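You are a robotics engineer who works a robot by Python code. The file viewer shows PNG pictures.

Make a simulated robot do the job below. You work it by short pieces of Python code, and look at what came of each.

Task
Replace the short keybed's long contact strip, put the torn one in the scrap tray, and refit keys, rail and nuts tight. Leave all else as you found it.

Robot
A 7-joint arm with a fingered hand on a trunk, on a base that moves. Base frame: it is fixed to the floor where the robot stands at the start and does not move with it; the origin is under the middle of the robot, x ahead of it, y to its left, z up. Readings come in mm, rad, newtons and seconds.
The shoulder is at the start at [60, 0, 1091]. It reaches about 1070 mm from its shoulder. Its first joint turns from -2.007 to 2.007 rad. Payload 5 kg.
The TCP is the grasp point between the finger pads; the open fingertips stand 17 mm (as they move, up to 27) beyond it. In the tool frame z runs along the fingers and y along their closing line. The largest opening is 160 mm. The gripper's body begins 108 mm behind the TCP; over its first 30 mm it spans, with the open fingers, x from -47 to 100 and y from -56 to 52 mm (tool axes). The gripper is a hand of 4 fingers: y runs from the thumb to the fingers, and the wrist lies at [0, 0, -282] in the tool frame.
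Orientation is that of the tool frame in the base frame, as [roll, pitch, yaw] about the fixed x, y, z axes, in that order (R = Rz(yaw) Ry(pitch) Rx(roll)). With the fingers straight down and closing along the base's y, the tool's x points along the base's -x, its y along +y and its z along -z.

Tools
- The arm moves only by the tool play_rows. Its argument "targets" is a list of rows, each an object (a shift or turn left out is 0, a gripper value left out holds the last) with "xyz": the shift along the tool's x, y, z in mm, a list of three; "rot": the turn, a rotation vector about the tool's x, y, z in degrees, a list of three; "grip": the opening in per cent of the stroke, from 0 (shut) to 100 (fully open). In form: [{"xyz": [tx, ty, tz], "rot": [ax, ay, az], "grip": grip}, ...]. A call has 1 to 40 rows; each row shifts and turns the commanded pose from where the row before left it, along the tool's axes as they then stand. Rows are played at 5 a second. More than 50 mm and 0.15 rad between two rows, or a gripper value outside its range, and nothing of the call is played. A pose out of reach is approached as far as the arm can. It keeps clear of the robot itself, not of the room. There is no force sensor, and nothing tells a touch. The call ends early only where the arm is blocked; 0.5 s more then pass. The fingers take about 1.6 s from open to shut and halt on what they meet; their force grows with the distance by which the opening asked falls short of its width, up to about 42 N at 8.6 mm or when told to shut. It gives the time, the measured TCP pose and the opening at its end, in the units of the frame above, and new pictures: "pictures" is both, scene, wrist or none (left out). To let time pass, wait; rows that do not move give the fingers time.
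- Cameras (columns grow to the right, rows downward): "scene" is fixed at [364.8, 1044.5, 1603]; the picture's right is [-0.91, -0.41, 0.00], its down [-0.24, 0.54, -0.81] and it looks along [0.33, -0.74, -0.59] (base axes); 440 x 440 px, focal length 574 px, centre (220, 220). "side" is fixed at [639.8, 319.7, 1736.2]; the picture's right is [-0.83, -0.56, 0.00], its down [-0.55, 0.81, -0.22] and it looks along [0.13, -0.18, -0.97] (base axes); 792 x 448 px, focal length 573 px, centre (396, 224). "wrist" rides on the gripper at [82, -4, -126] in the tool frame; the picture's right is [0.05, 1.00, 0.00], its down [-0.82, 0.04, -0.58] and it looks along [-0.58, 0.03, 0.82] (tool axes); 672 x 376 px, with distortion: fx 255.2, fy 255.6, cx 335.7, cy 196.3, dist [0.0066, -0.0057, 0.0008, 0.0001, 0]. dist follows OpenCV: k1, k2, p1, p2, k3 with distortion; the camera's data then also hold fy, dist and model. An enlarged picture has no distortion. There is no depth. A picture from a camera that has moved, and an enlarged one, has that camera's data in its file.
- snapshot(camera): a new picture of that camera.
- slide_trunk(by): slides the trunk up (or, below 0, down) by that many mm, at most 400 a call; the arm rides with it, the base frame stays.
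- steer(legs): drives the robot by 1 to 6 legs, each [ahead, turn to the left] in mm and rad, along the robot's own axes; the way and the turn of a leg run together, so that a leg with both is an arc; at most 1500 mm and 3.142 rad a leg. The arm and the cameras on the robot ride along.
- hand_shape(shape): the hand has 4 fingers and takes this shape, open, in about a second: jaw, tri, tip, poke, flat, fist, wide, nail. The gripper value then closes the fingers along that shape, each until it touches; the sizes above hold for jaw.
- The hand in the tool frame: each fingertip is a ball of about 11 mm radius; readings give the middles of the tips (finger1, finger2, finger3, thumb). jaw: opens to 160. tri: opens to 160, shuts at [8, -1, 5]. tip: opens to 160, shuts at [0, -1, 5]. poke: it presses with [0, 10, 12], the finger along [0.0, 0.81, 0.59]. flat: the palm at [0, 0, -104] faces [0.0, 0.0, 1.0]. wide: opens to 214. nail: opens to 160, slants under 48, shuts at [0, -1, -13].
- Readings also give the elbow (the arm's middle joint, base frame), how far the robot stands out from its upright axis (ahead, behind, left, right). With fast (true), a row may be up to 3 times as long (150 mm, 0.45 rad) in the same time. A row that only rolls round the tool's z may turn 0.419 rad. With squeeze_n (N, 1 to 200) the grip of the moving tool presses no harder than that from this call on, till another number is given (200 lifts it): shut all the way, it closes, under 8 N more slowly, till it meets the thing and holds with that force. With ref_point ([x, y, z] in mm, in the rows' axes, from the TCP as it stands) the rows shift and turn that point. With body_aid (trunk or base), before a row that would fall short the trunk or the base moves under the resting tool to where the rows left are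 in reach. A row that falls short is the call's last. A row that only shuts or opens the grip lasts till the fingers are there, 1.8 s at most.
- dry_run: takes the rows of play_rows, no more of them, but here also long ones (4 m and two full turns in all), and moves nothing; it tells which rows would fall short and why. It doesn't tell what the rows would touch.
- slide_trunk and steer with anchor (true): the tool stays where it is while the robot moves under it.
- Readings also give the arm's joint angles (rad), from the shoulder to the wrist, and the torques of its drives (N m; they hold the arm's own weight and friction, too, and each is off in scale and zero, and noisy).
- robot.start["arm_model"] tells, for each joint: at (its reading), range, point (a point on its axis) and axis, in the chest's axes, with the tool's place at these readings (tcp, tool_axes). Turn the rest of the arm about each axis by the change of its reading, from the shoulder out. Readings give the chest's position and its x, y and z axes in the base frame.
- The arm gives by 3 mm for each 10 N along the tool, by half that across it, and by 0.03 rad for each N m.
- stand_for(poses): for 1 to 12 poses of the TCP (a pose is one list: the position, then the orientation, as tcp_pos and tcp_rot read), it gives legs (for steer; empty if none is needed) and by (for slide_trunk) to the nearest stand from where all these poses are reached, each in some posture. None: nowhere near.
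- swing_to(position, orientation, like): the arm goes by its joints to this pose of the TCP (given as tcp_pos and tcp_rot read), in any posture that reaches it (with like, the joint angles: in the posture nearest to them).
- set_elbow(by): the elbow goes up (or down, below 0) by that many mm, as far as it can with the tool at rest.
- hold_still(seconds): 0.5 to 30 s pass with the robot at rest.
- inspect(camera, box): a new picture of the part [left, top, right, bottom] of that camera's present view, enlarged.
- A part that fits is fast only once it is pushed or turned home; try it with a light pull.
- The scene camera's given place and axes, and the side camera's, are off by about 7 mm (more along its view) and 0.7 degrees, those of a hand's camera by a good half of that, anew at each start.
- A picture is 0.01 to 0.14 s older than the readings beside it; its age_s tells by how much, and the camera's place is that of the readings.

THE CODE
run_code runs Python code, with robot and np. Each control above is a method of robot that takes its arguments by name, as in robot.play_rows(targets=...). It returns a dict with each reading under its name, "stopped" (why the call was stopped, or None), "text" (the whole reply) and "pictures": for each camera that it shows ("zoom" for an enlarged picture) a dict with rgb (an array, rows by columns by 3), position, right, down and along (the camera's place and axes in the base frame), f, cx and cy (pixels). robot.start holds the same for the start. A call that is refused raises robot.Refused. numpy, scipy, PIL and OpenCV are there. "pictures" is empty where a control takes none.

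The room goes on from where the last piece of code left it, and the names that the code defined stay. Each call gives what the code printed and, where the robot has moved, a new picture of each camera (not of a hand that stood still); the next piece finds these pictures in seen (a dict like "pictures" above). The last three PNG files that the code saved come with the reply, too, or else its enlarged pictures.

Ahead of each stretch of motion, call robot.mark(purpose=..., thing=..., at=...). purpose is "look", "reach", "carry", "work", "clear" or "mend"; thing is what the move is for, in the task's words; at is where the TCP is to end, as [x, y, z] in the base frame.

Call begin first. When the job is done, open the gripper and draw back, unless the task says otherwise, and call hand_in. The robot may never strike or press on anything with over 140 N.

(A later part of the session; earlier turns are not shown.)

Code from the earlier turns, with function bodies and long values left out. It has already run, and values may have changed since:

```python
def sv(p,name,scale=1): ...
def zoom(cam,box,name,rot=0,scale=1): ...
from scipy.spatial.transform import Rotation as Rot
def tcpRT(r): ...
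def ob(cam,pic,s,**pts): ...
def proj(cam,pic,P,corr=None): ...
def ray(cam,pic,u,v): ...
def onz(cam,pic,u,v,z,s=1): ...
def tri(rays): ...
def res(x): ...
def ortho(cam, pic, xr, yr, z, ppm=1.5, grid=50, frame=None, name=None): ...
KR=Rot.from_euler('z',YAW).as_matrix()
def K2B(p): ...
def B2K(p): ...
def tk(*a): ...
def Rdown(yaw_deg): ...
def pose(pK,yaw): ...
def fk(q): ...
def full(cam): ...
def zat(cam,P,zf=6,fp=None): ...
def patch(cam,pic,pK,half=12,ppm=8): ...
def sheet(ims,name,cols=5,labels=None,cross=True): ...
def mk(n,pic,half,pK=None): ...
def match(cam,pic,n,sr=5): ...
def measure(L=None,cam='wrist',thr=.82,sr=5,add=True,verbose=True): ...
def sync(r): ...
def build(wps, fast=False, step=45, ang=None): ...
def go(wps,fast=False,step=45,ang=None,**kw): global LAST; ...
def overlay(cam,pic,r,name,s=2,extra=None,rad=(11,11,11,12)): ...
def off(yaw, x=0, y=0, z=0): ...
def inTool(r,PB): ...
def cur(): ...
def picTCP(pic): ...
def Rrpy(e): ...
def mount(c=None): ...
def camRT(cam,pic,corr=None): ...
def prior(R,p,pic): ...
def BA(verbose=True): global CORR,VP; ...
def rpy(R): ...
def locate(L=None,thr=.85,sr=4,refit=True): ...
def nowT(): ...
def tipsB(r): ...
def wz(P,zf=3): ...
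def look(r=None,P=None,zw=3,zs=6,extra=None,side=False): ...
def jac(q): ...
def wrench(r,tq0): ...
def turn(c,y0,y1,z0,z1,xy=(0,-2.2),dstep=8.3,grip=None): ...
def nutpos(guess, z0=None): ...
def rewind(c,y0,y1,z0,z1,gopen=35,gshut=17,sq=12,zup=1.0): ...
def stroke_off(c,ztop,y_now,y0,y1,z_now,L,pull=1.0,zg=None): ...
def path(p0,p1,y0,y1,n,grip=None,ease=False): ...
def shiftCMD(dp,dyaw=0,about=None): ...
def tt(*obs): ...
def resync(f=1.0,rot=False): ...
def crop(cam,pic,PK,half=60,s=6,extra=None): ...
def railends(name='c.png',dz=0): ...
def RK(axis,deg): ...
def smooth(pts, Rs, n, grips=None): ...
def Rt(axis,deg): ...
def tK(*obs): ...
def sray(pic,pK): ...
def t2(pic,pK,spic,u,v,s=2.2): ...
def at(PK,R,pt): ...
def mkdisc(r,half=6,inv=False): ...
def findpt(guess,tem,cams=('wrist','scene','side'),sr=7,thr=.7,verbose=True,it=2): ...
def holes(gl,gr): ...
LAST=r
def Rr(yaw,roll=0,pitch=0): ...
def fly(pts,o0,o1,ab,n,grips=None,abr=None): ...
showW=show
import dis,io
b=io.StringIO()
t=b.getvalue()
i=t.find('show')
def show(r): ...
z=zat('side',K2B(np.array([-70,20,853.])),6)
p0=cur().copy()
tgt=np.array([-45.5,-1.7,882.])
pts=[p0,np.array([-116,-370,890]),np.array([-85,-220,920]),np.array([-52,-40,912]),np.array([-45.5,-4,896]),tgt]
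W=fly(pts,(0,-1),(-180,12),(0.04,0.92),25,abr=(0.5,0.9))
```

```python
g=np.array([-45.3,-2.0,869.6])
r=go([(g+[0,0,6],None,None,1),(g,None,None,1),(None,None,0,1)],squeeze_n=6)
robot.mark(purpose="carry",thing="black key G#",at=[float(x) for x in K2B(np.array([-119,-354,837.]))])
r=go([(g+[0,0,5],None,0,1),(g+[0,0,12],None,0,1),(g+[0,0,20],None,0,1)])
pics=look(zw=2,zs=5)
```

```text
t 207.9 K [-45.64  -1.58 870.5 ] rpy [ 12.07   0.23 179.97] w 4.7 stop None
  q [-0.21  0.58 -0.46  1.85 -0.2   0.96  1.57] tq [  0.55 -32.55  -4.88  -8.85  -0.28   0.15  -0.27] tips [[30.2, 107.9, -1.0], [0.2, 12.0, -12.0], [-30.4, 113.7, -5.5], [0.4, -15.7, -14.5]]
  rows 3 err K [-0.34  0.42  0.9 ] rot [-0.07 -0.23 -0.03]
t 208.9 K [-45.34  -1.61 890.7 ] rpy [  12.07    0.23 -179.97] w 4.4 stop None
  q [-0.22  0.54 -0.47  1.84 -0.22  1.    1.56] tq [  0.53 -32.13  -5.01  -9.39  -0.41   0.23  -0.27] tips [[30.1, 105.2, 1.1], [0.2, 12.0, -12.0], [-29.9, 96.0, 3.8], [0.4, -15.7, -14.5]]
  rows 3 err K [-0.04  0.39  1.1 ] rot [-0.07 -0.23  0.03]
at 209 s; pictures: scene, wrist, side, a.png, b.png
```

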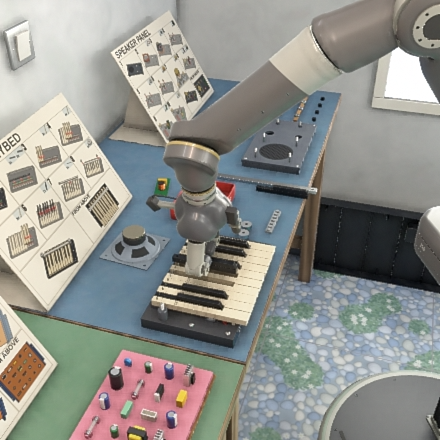

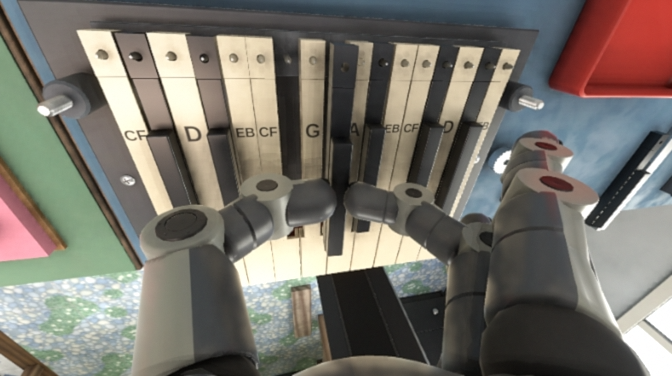

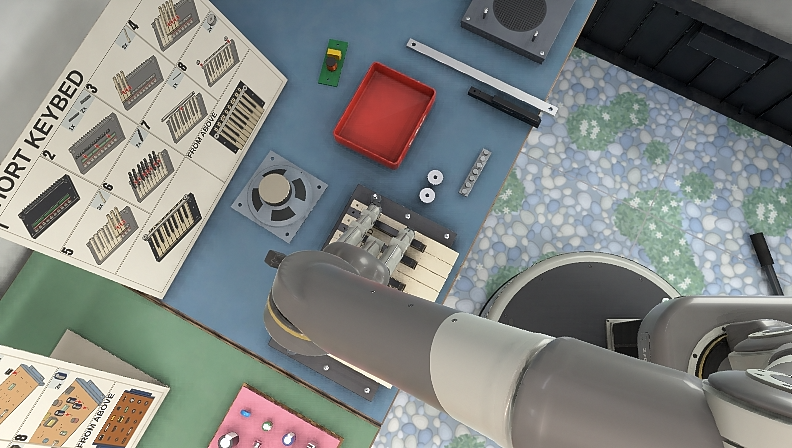

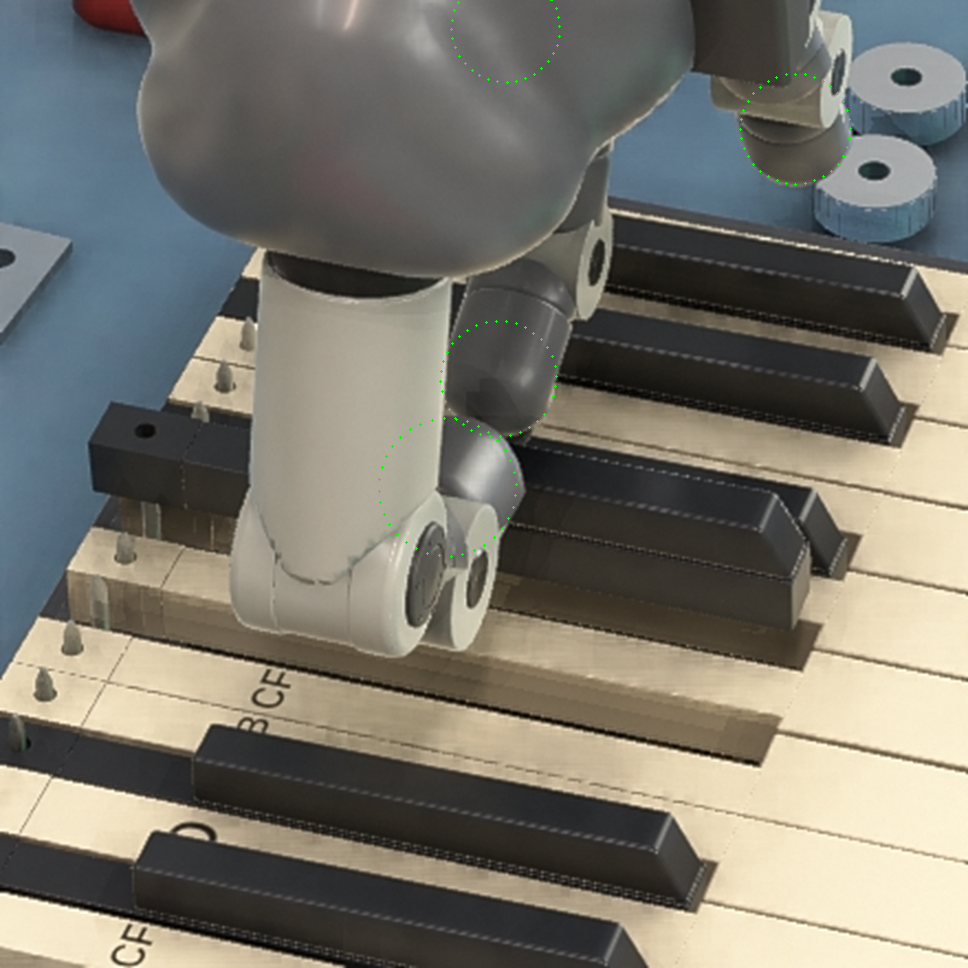

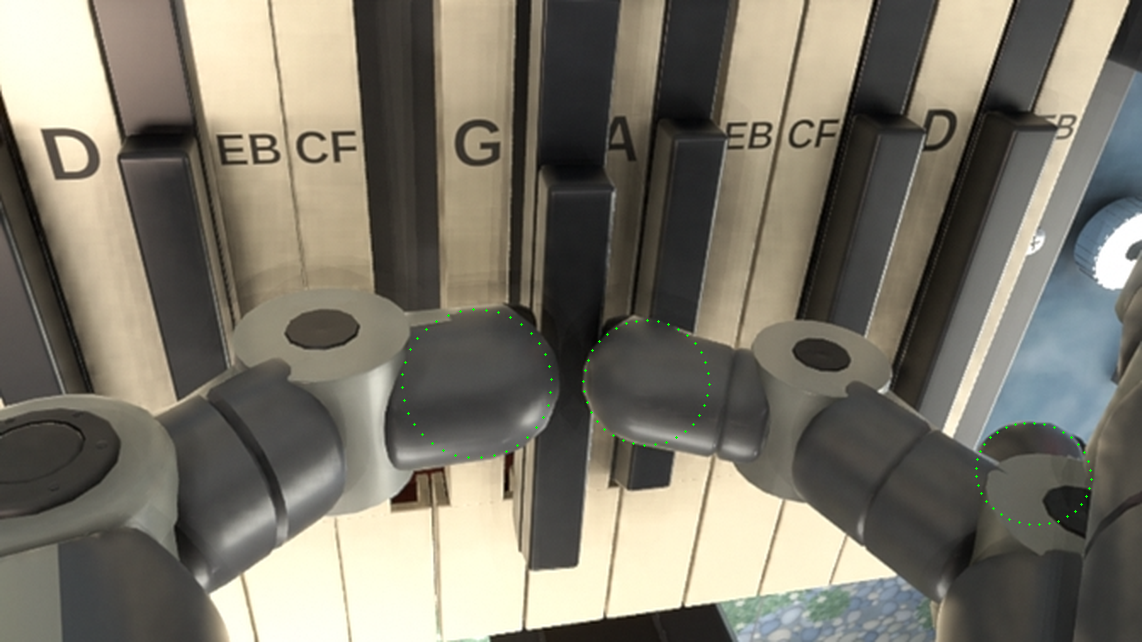

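```python
REF={'Gs0':wz(K2B(cur()),2)}
p0=cur().copy()
pts=[p0,p0+[0,-2,12],np.array([-52,-30,910]),np.array([-80,-160,912]),np.array([-113,-315,888]),np.array([-119,-350,860]),np.array([-119,-354,841])]
W=fly(pts,(-180,12),(-180,12),(0,1),17)
r=go(W)
pics=look(zw=2,zs=5)
```

```text
t 212.8 K [-119.18 -352.81  841.5 ] rpy [  12.07    0.11 -179.97] w 4.4 stop None
  q [ 0.44  0.52 -0.52  2.07 -0.04  0.6   0.91] tq [  0.11 -30.36  -5.5   -8.07  -0.27  -0.3   -0.22] tips [[30.1, 105.2, 1.1], [0.2, 12.0, -12.0], [-29.9, 96.0, 3.8], [0.4, -15.7, -14.5]]
  rows 17 err K [-0.18  1.19  0.5 ] rot [-0.07 -0.11  0.03]
at 213 s; pictures: scene, wrist, side, a.png, b.png
```

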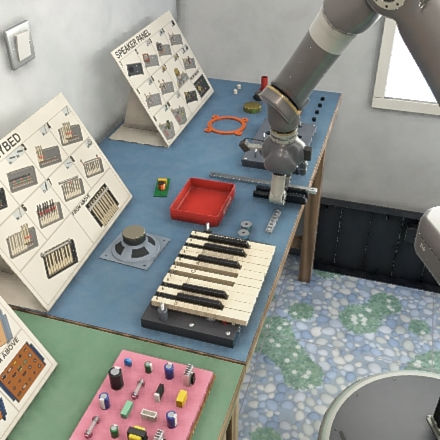

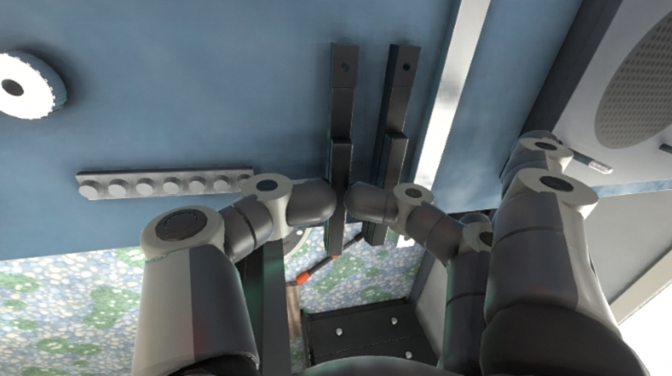

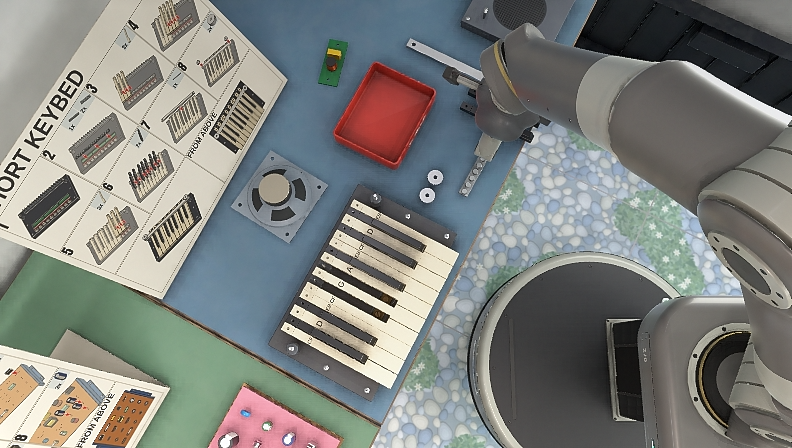

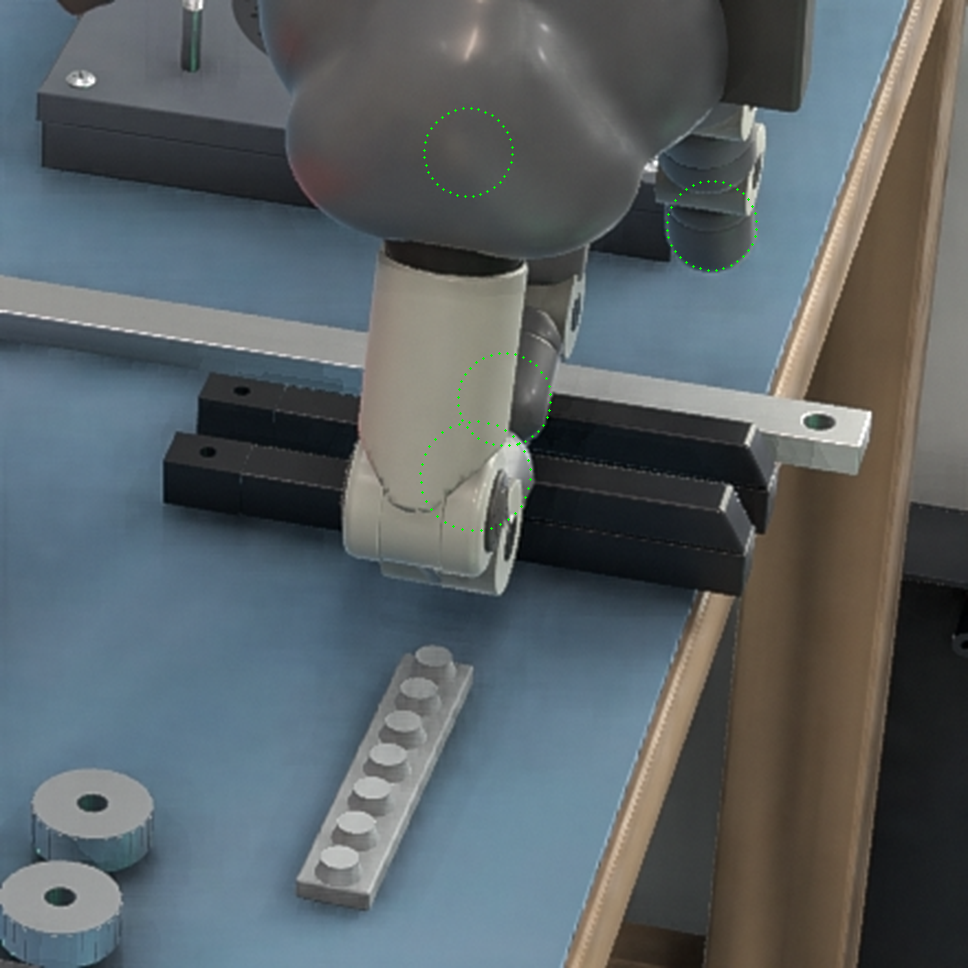

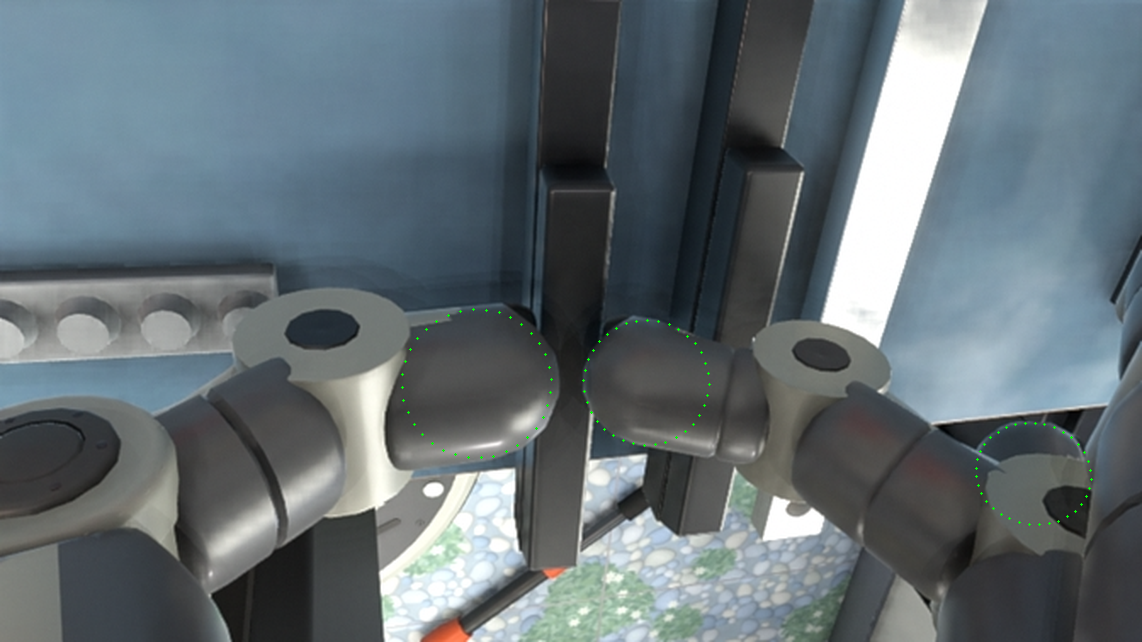

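```python
g=np.array([-119,-354.5,836.5])
r=go([(g+[0,0,1.5],None,None,1),(g,None,None,1),(None,None,10,1)])
robot.mark(purpose="reach",thing="black key A#",at=[float(x) for x in K2B(np.array([-58,-27.3,870.3]))])
tgt=np.array([-58,-27.4,880.])
pts=[g+[0,0,8],g+[0,3,26],np.array([-112,-320,890]),np.array([-85,-170,908]),np.array([-61,-50,902]),np.array([-58,-29,890]),tgt]
W=[(g+[0,0,8],None,None,1)]
W+=fly(pts,(-180,12),(-180,12),(0,1),16)
r=go(W)
pics=look(zw=4,zs=5)
```

```text
t 214.3 K [-120.05 -353.41  835.7 ] rpy [ 12.07   0.11 179.97] w 9.6 stop None
  q [ 0.44  0.54 -0.51  2.07 -0.02  0.59  0.91] tq [  0.21 -30.3   -5.23  -8.22  -0.24  -0.19  -0.24] tips [[30.0, 114.1, -5.2], [0.0, 15.1, -11.4], [-29.9, 114.3, -6.2], [-0.4, -17.9, -14.0]]
  rows 3 err K [-1.05  1.09 -0.8 ] rot [-0.07 -0.11 -0.03]
t 218.2 K [-56.4  -25.41 880.8 ] rpy [ 12.18   0.11 179.97] w 10.1 stop None
  q [-0.2   0.52 -0.49  1.92 -0.21  0.94  1.54] tq [  0.07 -31.65  -4.97  -8.79  -0.32   0.21  -0.19] tips [[30.4, 123.2, -13.8], [0.0, 15.1, -11.4], [-29.7, 124.4, -14.4], [-0.4, -17.9, -14.0]]
  rows 17 err K [1.6  1.99 0.8 ] rot [-0.18 -0.11 -0.03]
at 218 s; pictures: scene, wrist, side, a.png, b.png
```

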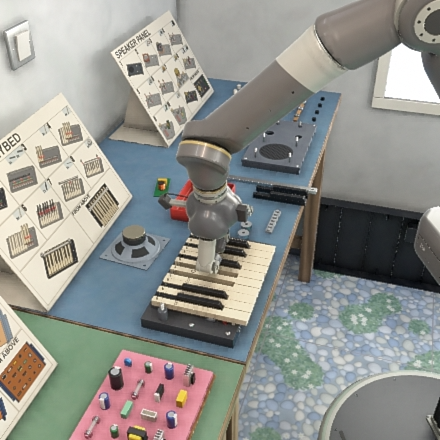

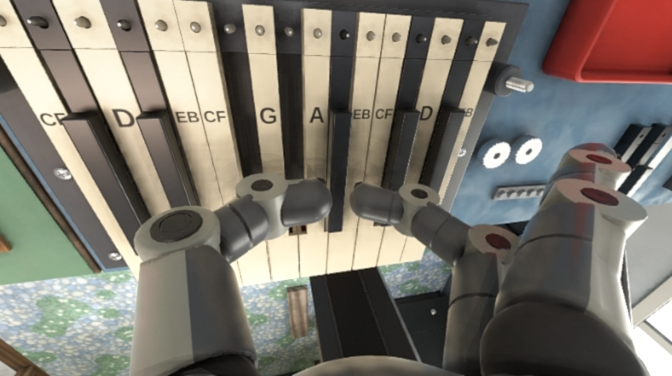

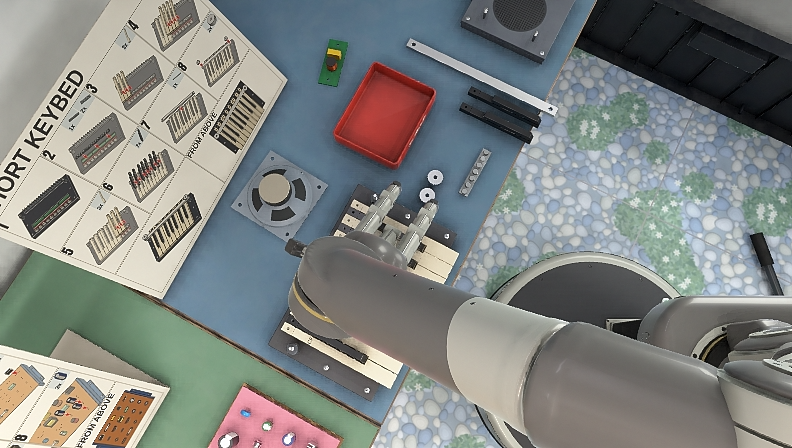

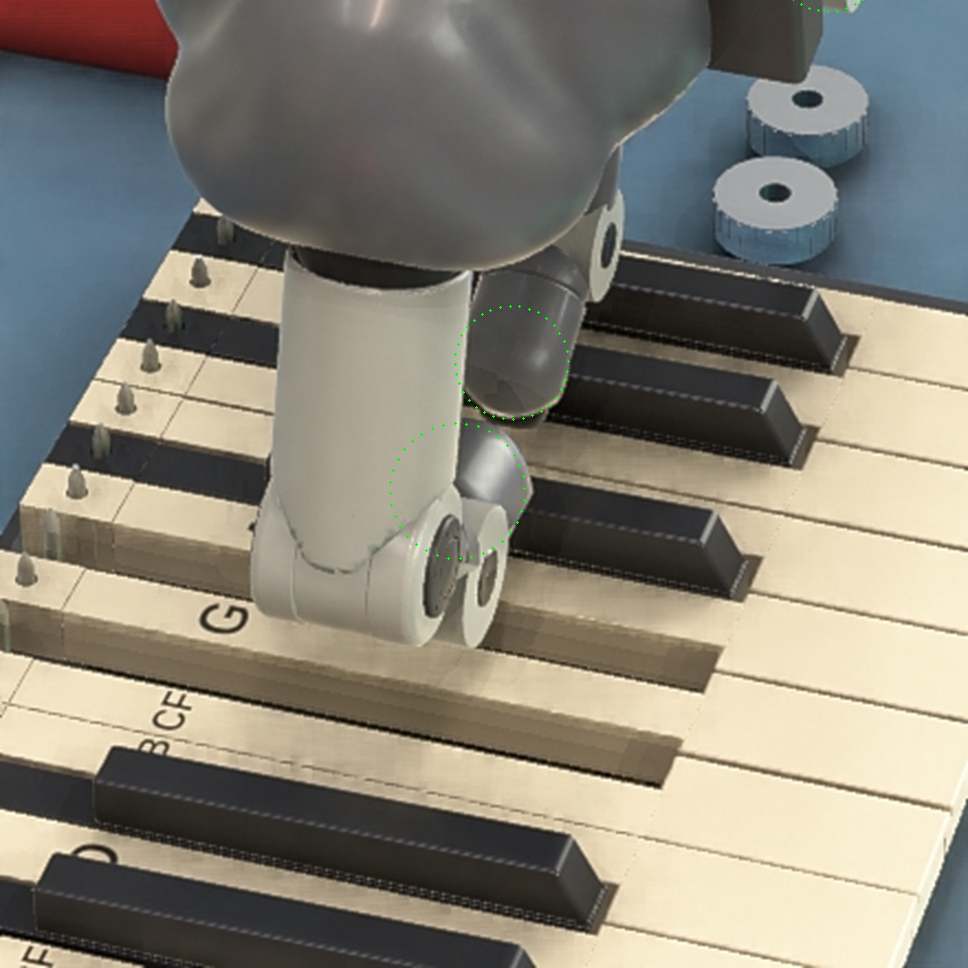

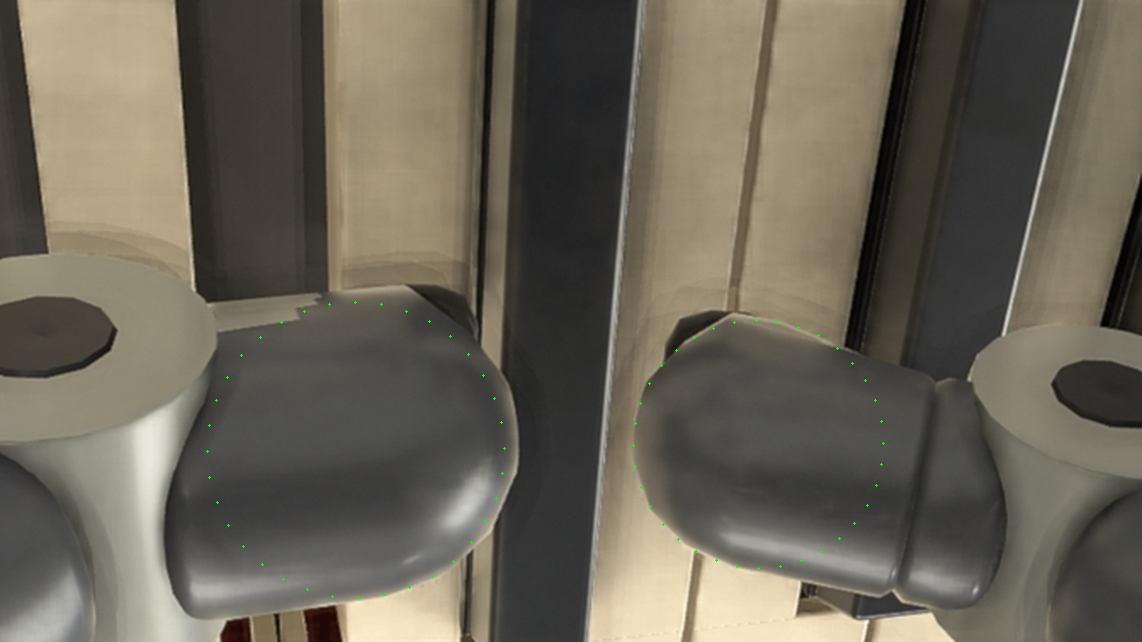

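```python
g=np.array([-59,-27.9,869.6])
r=go([(g+[0,0,5],None,None,1),(g,None,None,1),(None,None,0,1)],squeeze_n=6)
robot.mark(purpose="carry",thing="black key A#",at=[float(x) for x in K2B(np.array([-132,-324,837.]))])
r=go([(g+[0,0,5],None,0,1),(g+[0,0,12],None,0,1),(g+[0,0,20],None,0,1)])
pics=look(zw=2,zs=5)
```

```text
t 220.1 K [-59.37 -27.59 870.3 ] rpy [ 12.07   0.23 179.97] w 4.9 stop None
  q [-0.2   0.54 -0.48  1.92 -0.19  0.91  1.55] tq [  0.24 -31.19  -4.68  -8.68  -0.25   0.16  -0.23] tips [[29.9, 112.4, -4.6], [-0.5, 12.1, -11.5], [-30.0, 114.5, -5.7], [0.4, -14.4, -13.5]]
  rows 3 err K [-0.37  0.31  0.7 ] rot [-0.07 -0.23 -0.03]
t 221.1 K [-59.13 -28.12 889.5 ] rpy [  12.07    0.23 -179.97] w 4.6 stop None
  q [-0.21  0.5  -0.49  1.92 -0.22  0.96  1.54] tq [  0.44 -30.44  -4.85  -9.62  -0.34   0.21  -0.28] tips [[29.8, 98.8, 2.6], [-0.5, 12.1, -11.5], [-30.6, 95.6, 3.4], [0.4, -14.4, -13.5]]
  rows 3 err K [-0.13 -0.22 -0.1 ] rot [-0.07 -0.23  0.03]
at 221 s; pictures: scene, wrist, side, a.png, b.png
```

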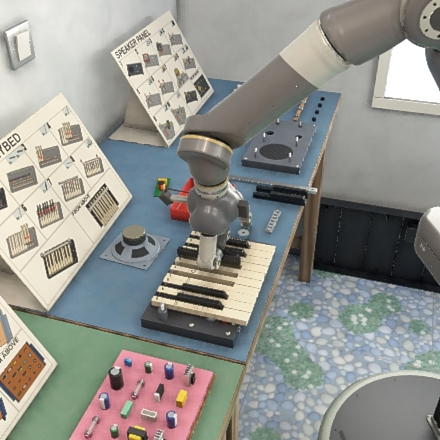

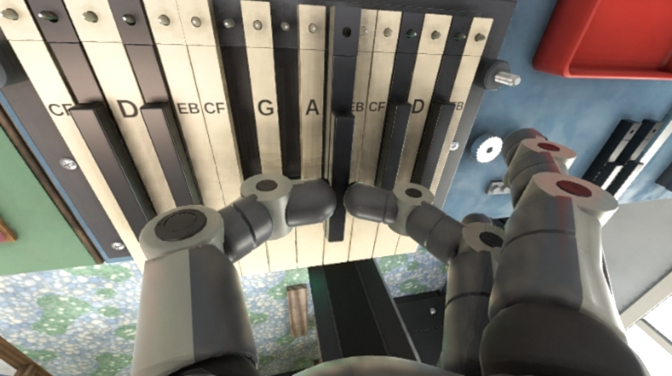

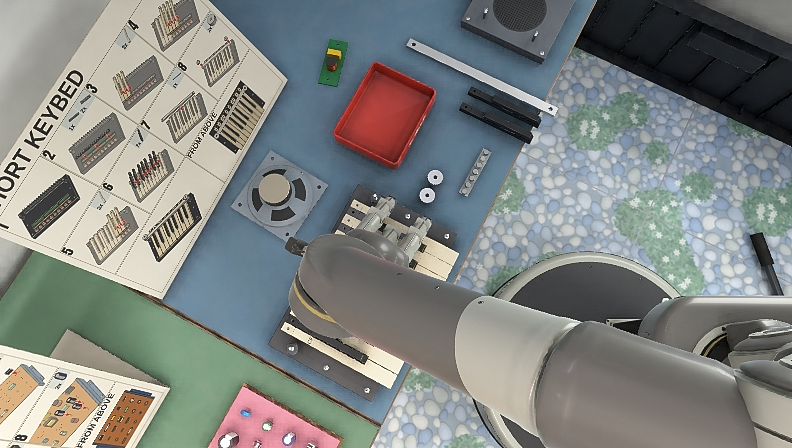

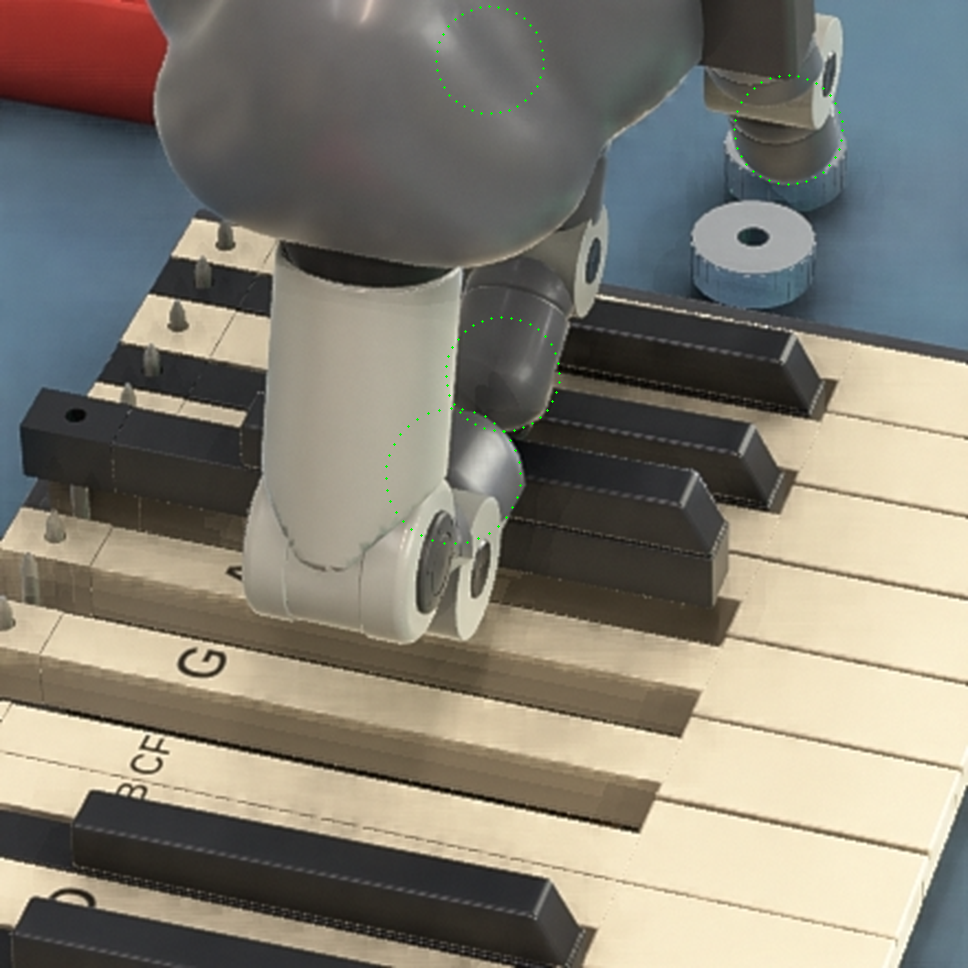

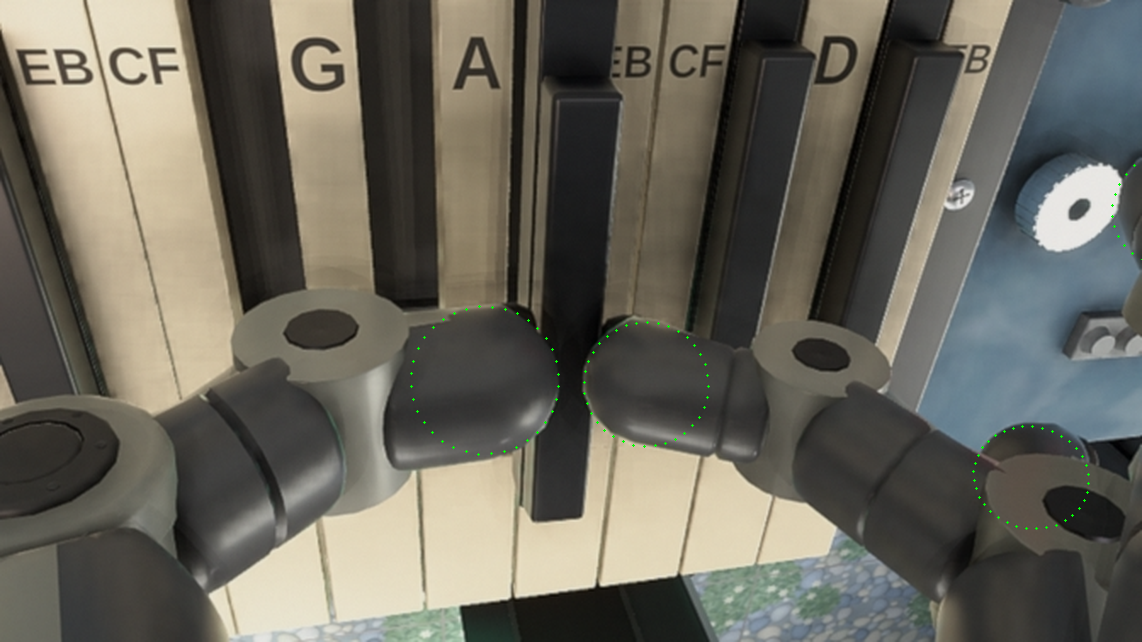

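```python
w0=robot.snapshot(camera='wrist')['pictures']['wrist']['rgb']
p0=cur().copy()
pts=[p0,p0+[0,-2,12],np.array([-65,-55,910]),np.array([-92,-165,910]),np.array([-126,-290,886]),np.array([-132,-321,858]),np.array([-132.5,-325,841])]
W=fly(pts,(-180,12),(-180,12),(0,1),16)
r=go(W)
pics=look(zw=2,zs=5)
w1=robot.snapshot(camera='wrist')['pictures']['wrist']['rgb']
from PIL import Image
Image.fromarray(np.hstack([w0[:260,300:390],w1[:260,300:390]])).resize((720,1040),Image.LANCZOS).save('c.png')
```

```text
t 224.7 K [-130.55 -323.63  840.1 ] rpy [ 12.07   0.11 179.97] w 4.5 stop None
  q [ 0.36  0.49 -0.54  2.14 -0.04  0.58  0.98] tq [  0.65 -28.53  -4.75  -7.89  -0.21  -0.26  -0.22] tips [[30.3, 97.0, 4.1], [-0.5, 12.1, -11.5], [-30.6, 95.6, 3.4], [0.4, -14.4, -13.5]]
  rows 16 err K [ 1.95  1.37 -0.9 ] rot [-0.07 -0.11 -0.03]
at 225 s; pictures: scene, wrist, side, a.png, b.png, c.png
```

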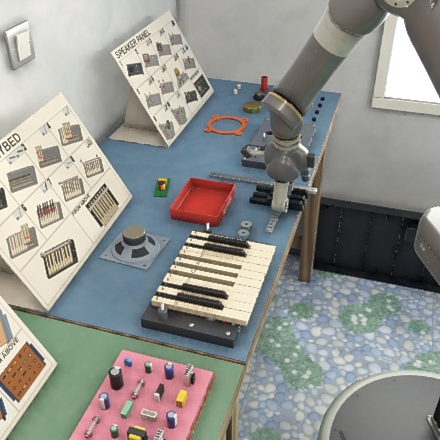

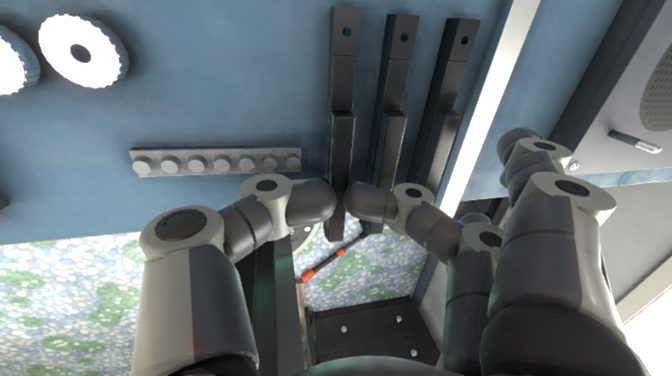

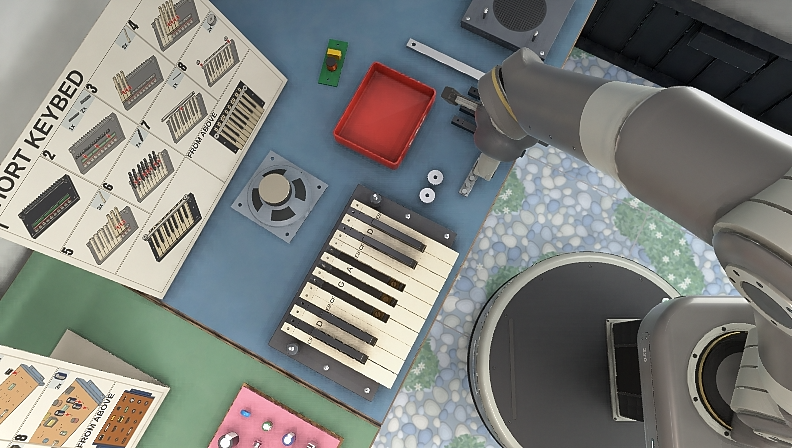

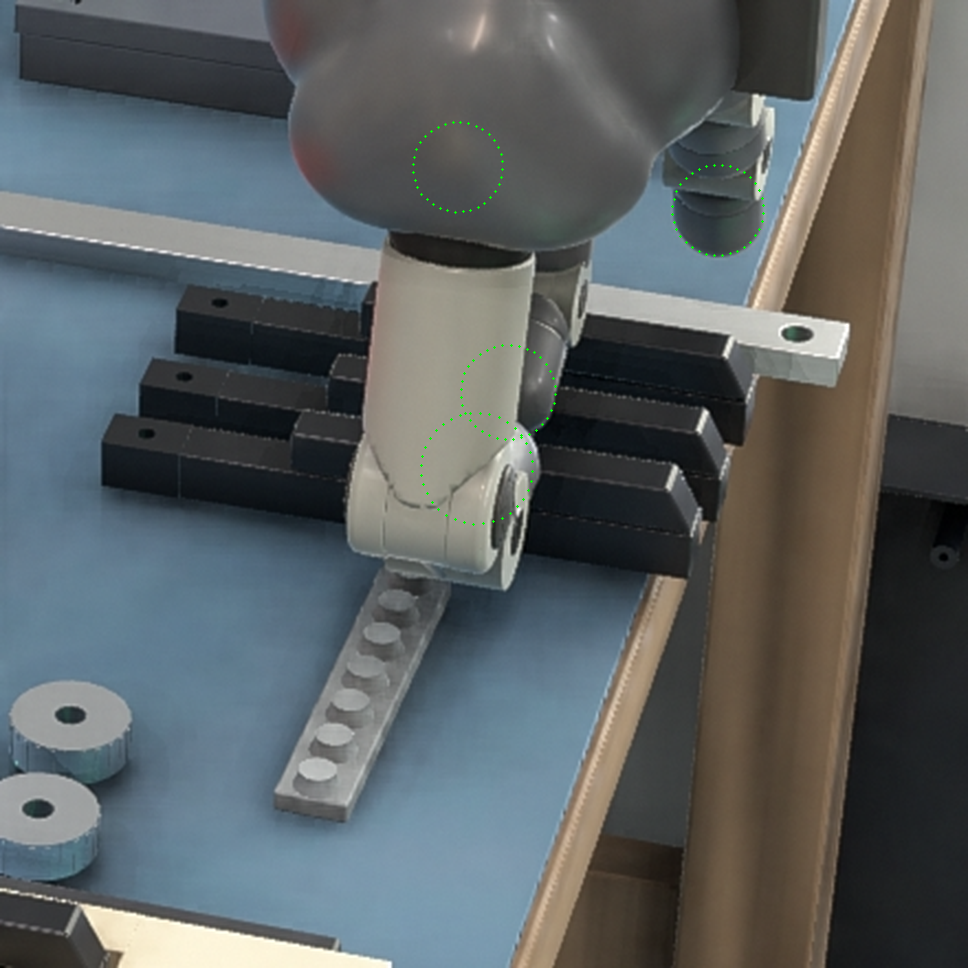

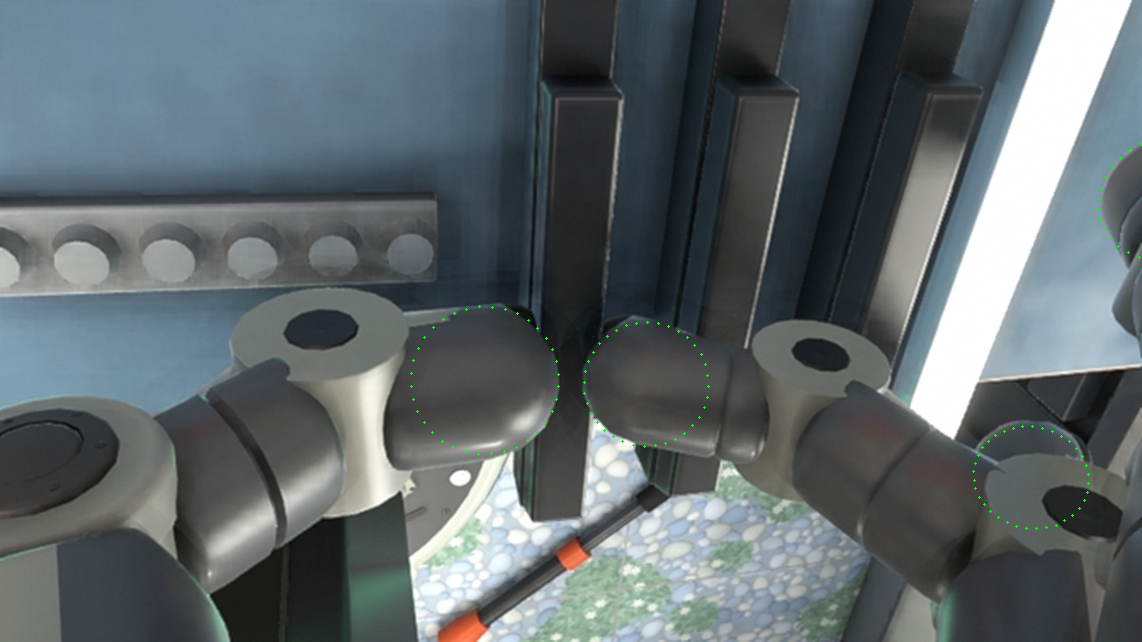

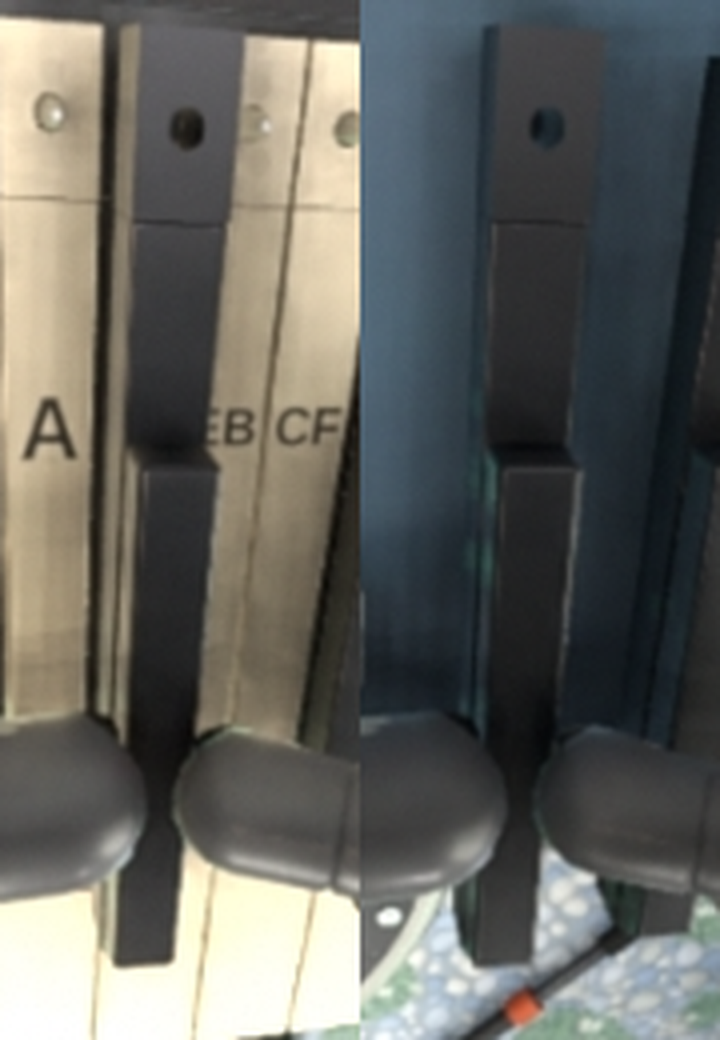

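```python
g=np.array([-132.5,-325,837.0])
r=go([(g,None,None,2),(None,None,9,1)])
robot.mark(purpose="reach",thing="white key A",at=[float(x) for x in K2B(np.array([-68,-14.3,861.5]))])
tgt=np.array([-68,-14.8,872.])
pts=[g+[0,0,8],g+[0,3,26],np.array([-124,-290,890]),np.array([-96,-160,906]),np.array([-71,-40,898]),np.array([-68,-17,884]),tgt]
W=[(g+[0,0,8],None,None,1)]
W+=fly(pts,(-180,12),(-180,0),(0,1),16,abr=(0.3,0.85))
r=go(W)
pics=look(zw=4,zs=5)
```

```text
t 226.1 K [-132.14 -324.36  837.3 ] rpy [ 12.18   0.11 179.97] w 8.6 stop None
  q [ 0.37  0.5  -0.54  2.14 -0.04  0.56  0.98] tq [  0.16 -28.75  -4.92  -8.03  -0.29  -0.17  -0.2 ] tips [[30.0, 114.7, -6.9], [-1.0, 15.3, -12.9], [-30.2, 112.7, -4.7], [-0.2, -17.2, -14.1]]
  rows 3 err K [0.36 0.64 0.3 ] rot [-0.18 -0.11 -0.03]
t 229.9 K [-66.82 -14.36 871.6 ] rpy [ -0.15  -0.17 179.97] w 8.8 stop None
  q [-0.04  0.47 -0.38  1.98  0.04  0.86  1.33] tq [  0.94 -31.58  -4.49  -8.76  -0.11   0.05  -0.27] tips [[30.9, 124.1, -14.8], [-1.0, 15.3, -12.9], [-29.8, 124.4, -14.3], [-0.2, -17.2, -14.1]]
  rows 17 err K [ 1.18  0.44 -0.4 ] rot [ 0.15  0.17 -0.03]
at 230 s; pictures: scene, wrist, side, a.png, b.png
```

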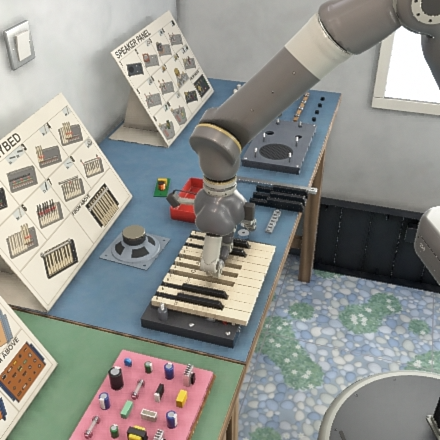

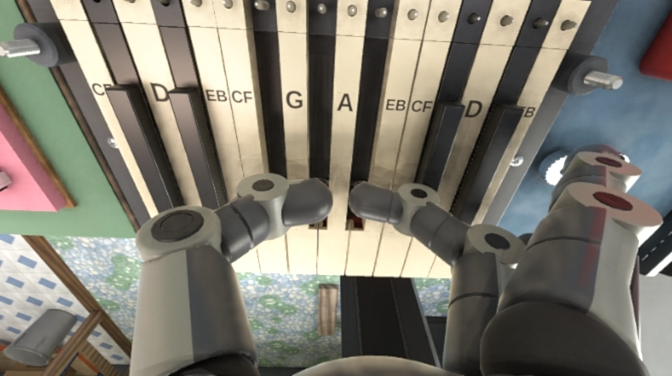

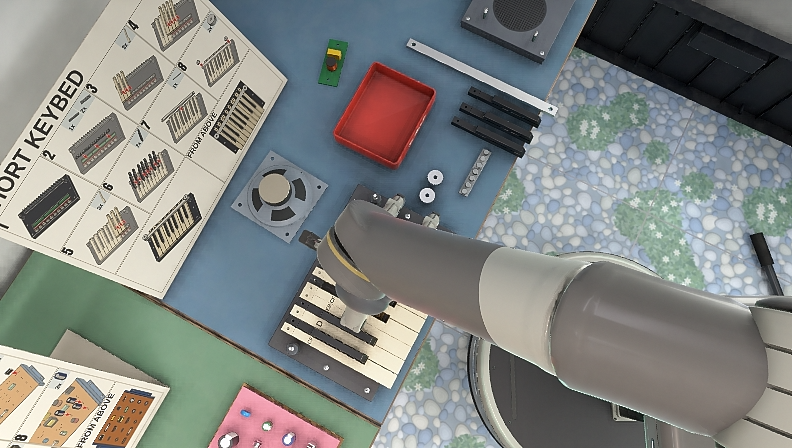

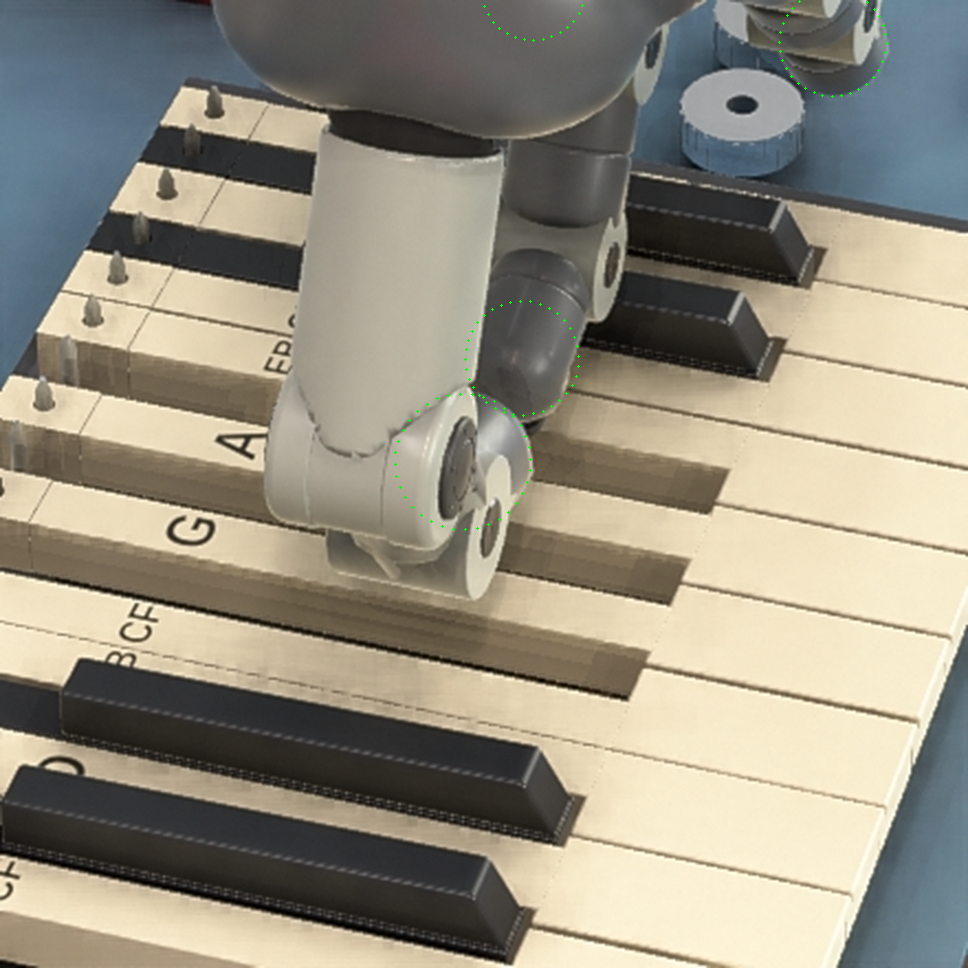

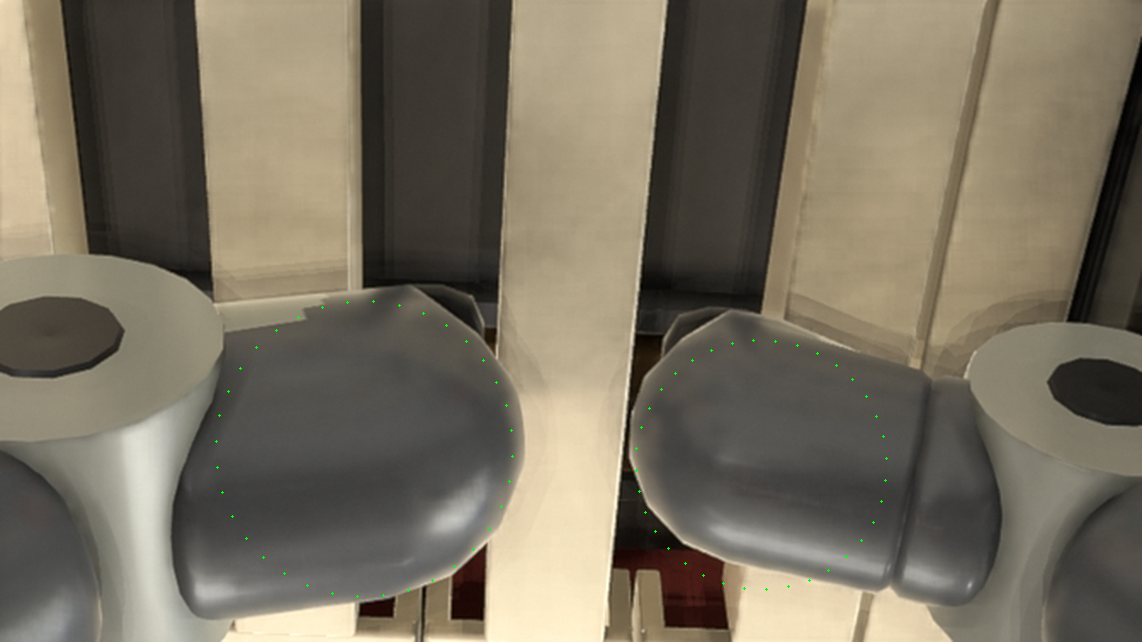

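```python
g=np.array([-68,-14.4,860.7])
r=go([(g+[0,0,4],None,None,1),(g,None,None,1),(None,None,0,1)],squeeze_n=7)
robot.mark(purpose="carry",thing="white key A",at=[float(x) for x in K2B(np.array([100,188,829.]))])
r=go([(g+[0,0,5],None,0,1),(g+[0,0,12],None,0,1),(g+[0,0,21],None,0,1)])
pics=look(zw=1.5,zs=4)
```

```text
t 231.6 K [-66.87 -14.76 861.4 ] rpy [ -0.03  -0.06 179.97] w 5.2 stop None
  q [-0.04  0.49 -0.38  1.99  0.05  0.83  1.33] tq [ -0.21 -27.82  -3.89  -8.13   0.     0.35  -0.24] tips [[29.8, 112.2, -4.4], [-0.4, 12.5, -12.6], [-30.1, 110.5, -2.9], [-0.2, -16.2, -14.4]]
  rows 3 err K [ 1.13 -0.36  0.7 ] rot [ 0.03  0.06 -0.03]
t 232.7 K [-66.69 -14.98 881.9 ] rpy [ -0.09   0.06 179.86] w 1.1 stop None
  q [-0.05  0.45 -0.39  1.98  0.02  0.88  1.33] tq [  0.78 -29.94  -4.11  -9.41  -0.12   0.26  -0.27] tips [[29.9, 96.1, 3.8], [0.7, 6.8, -13.4], [-30.1, 105.1, 1.2], [-0.6, -12.5, -14.4]]
  rows 3 err K [ 1.31 -0.58  0.2 ] rot [ 0.09 -0.06 -0.14]
at 233 s; pictures: scene, wrist, side, a.png, b.png
```

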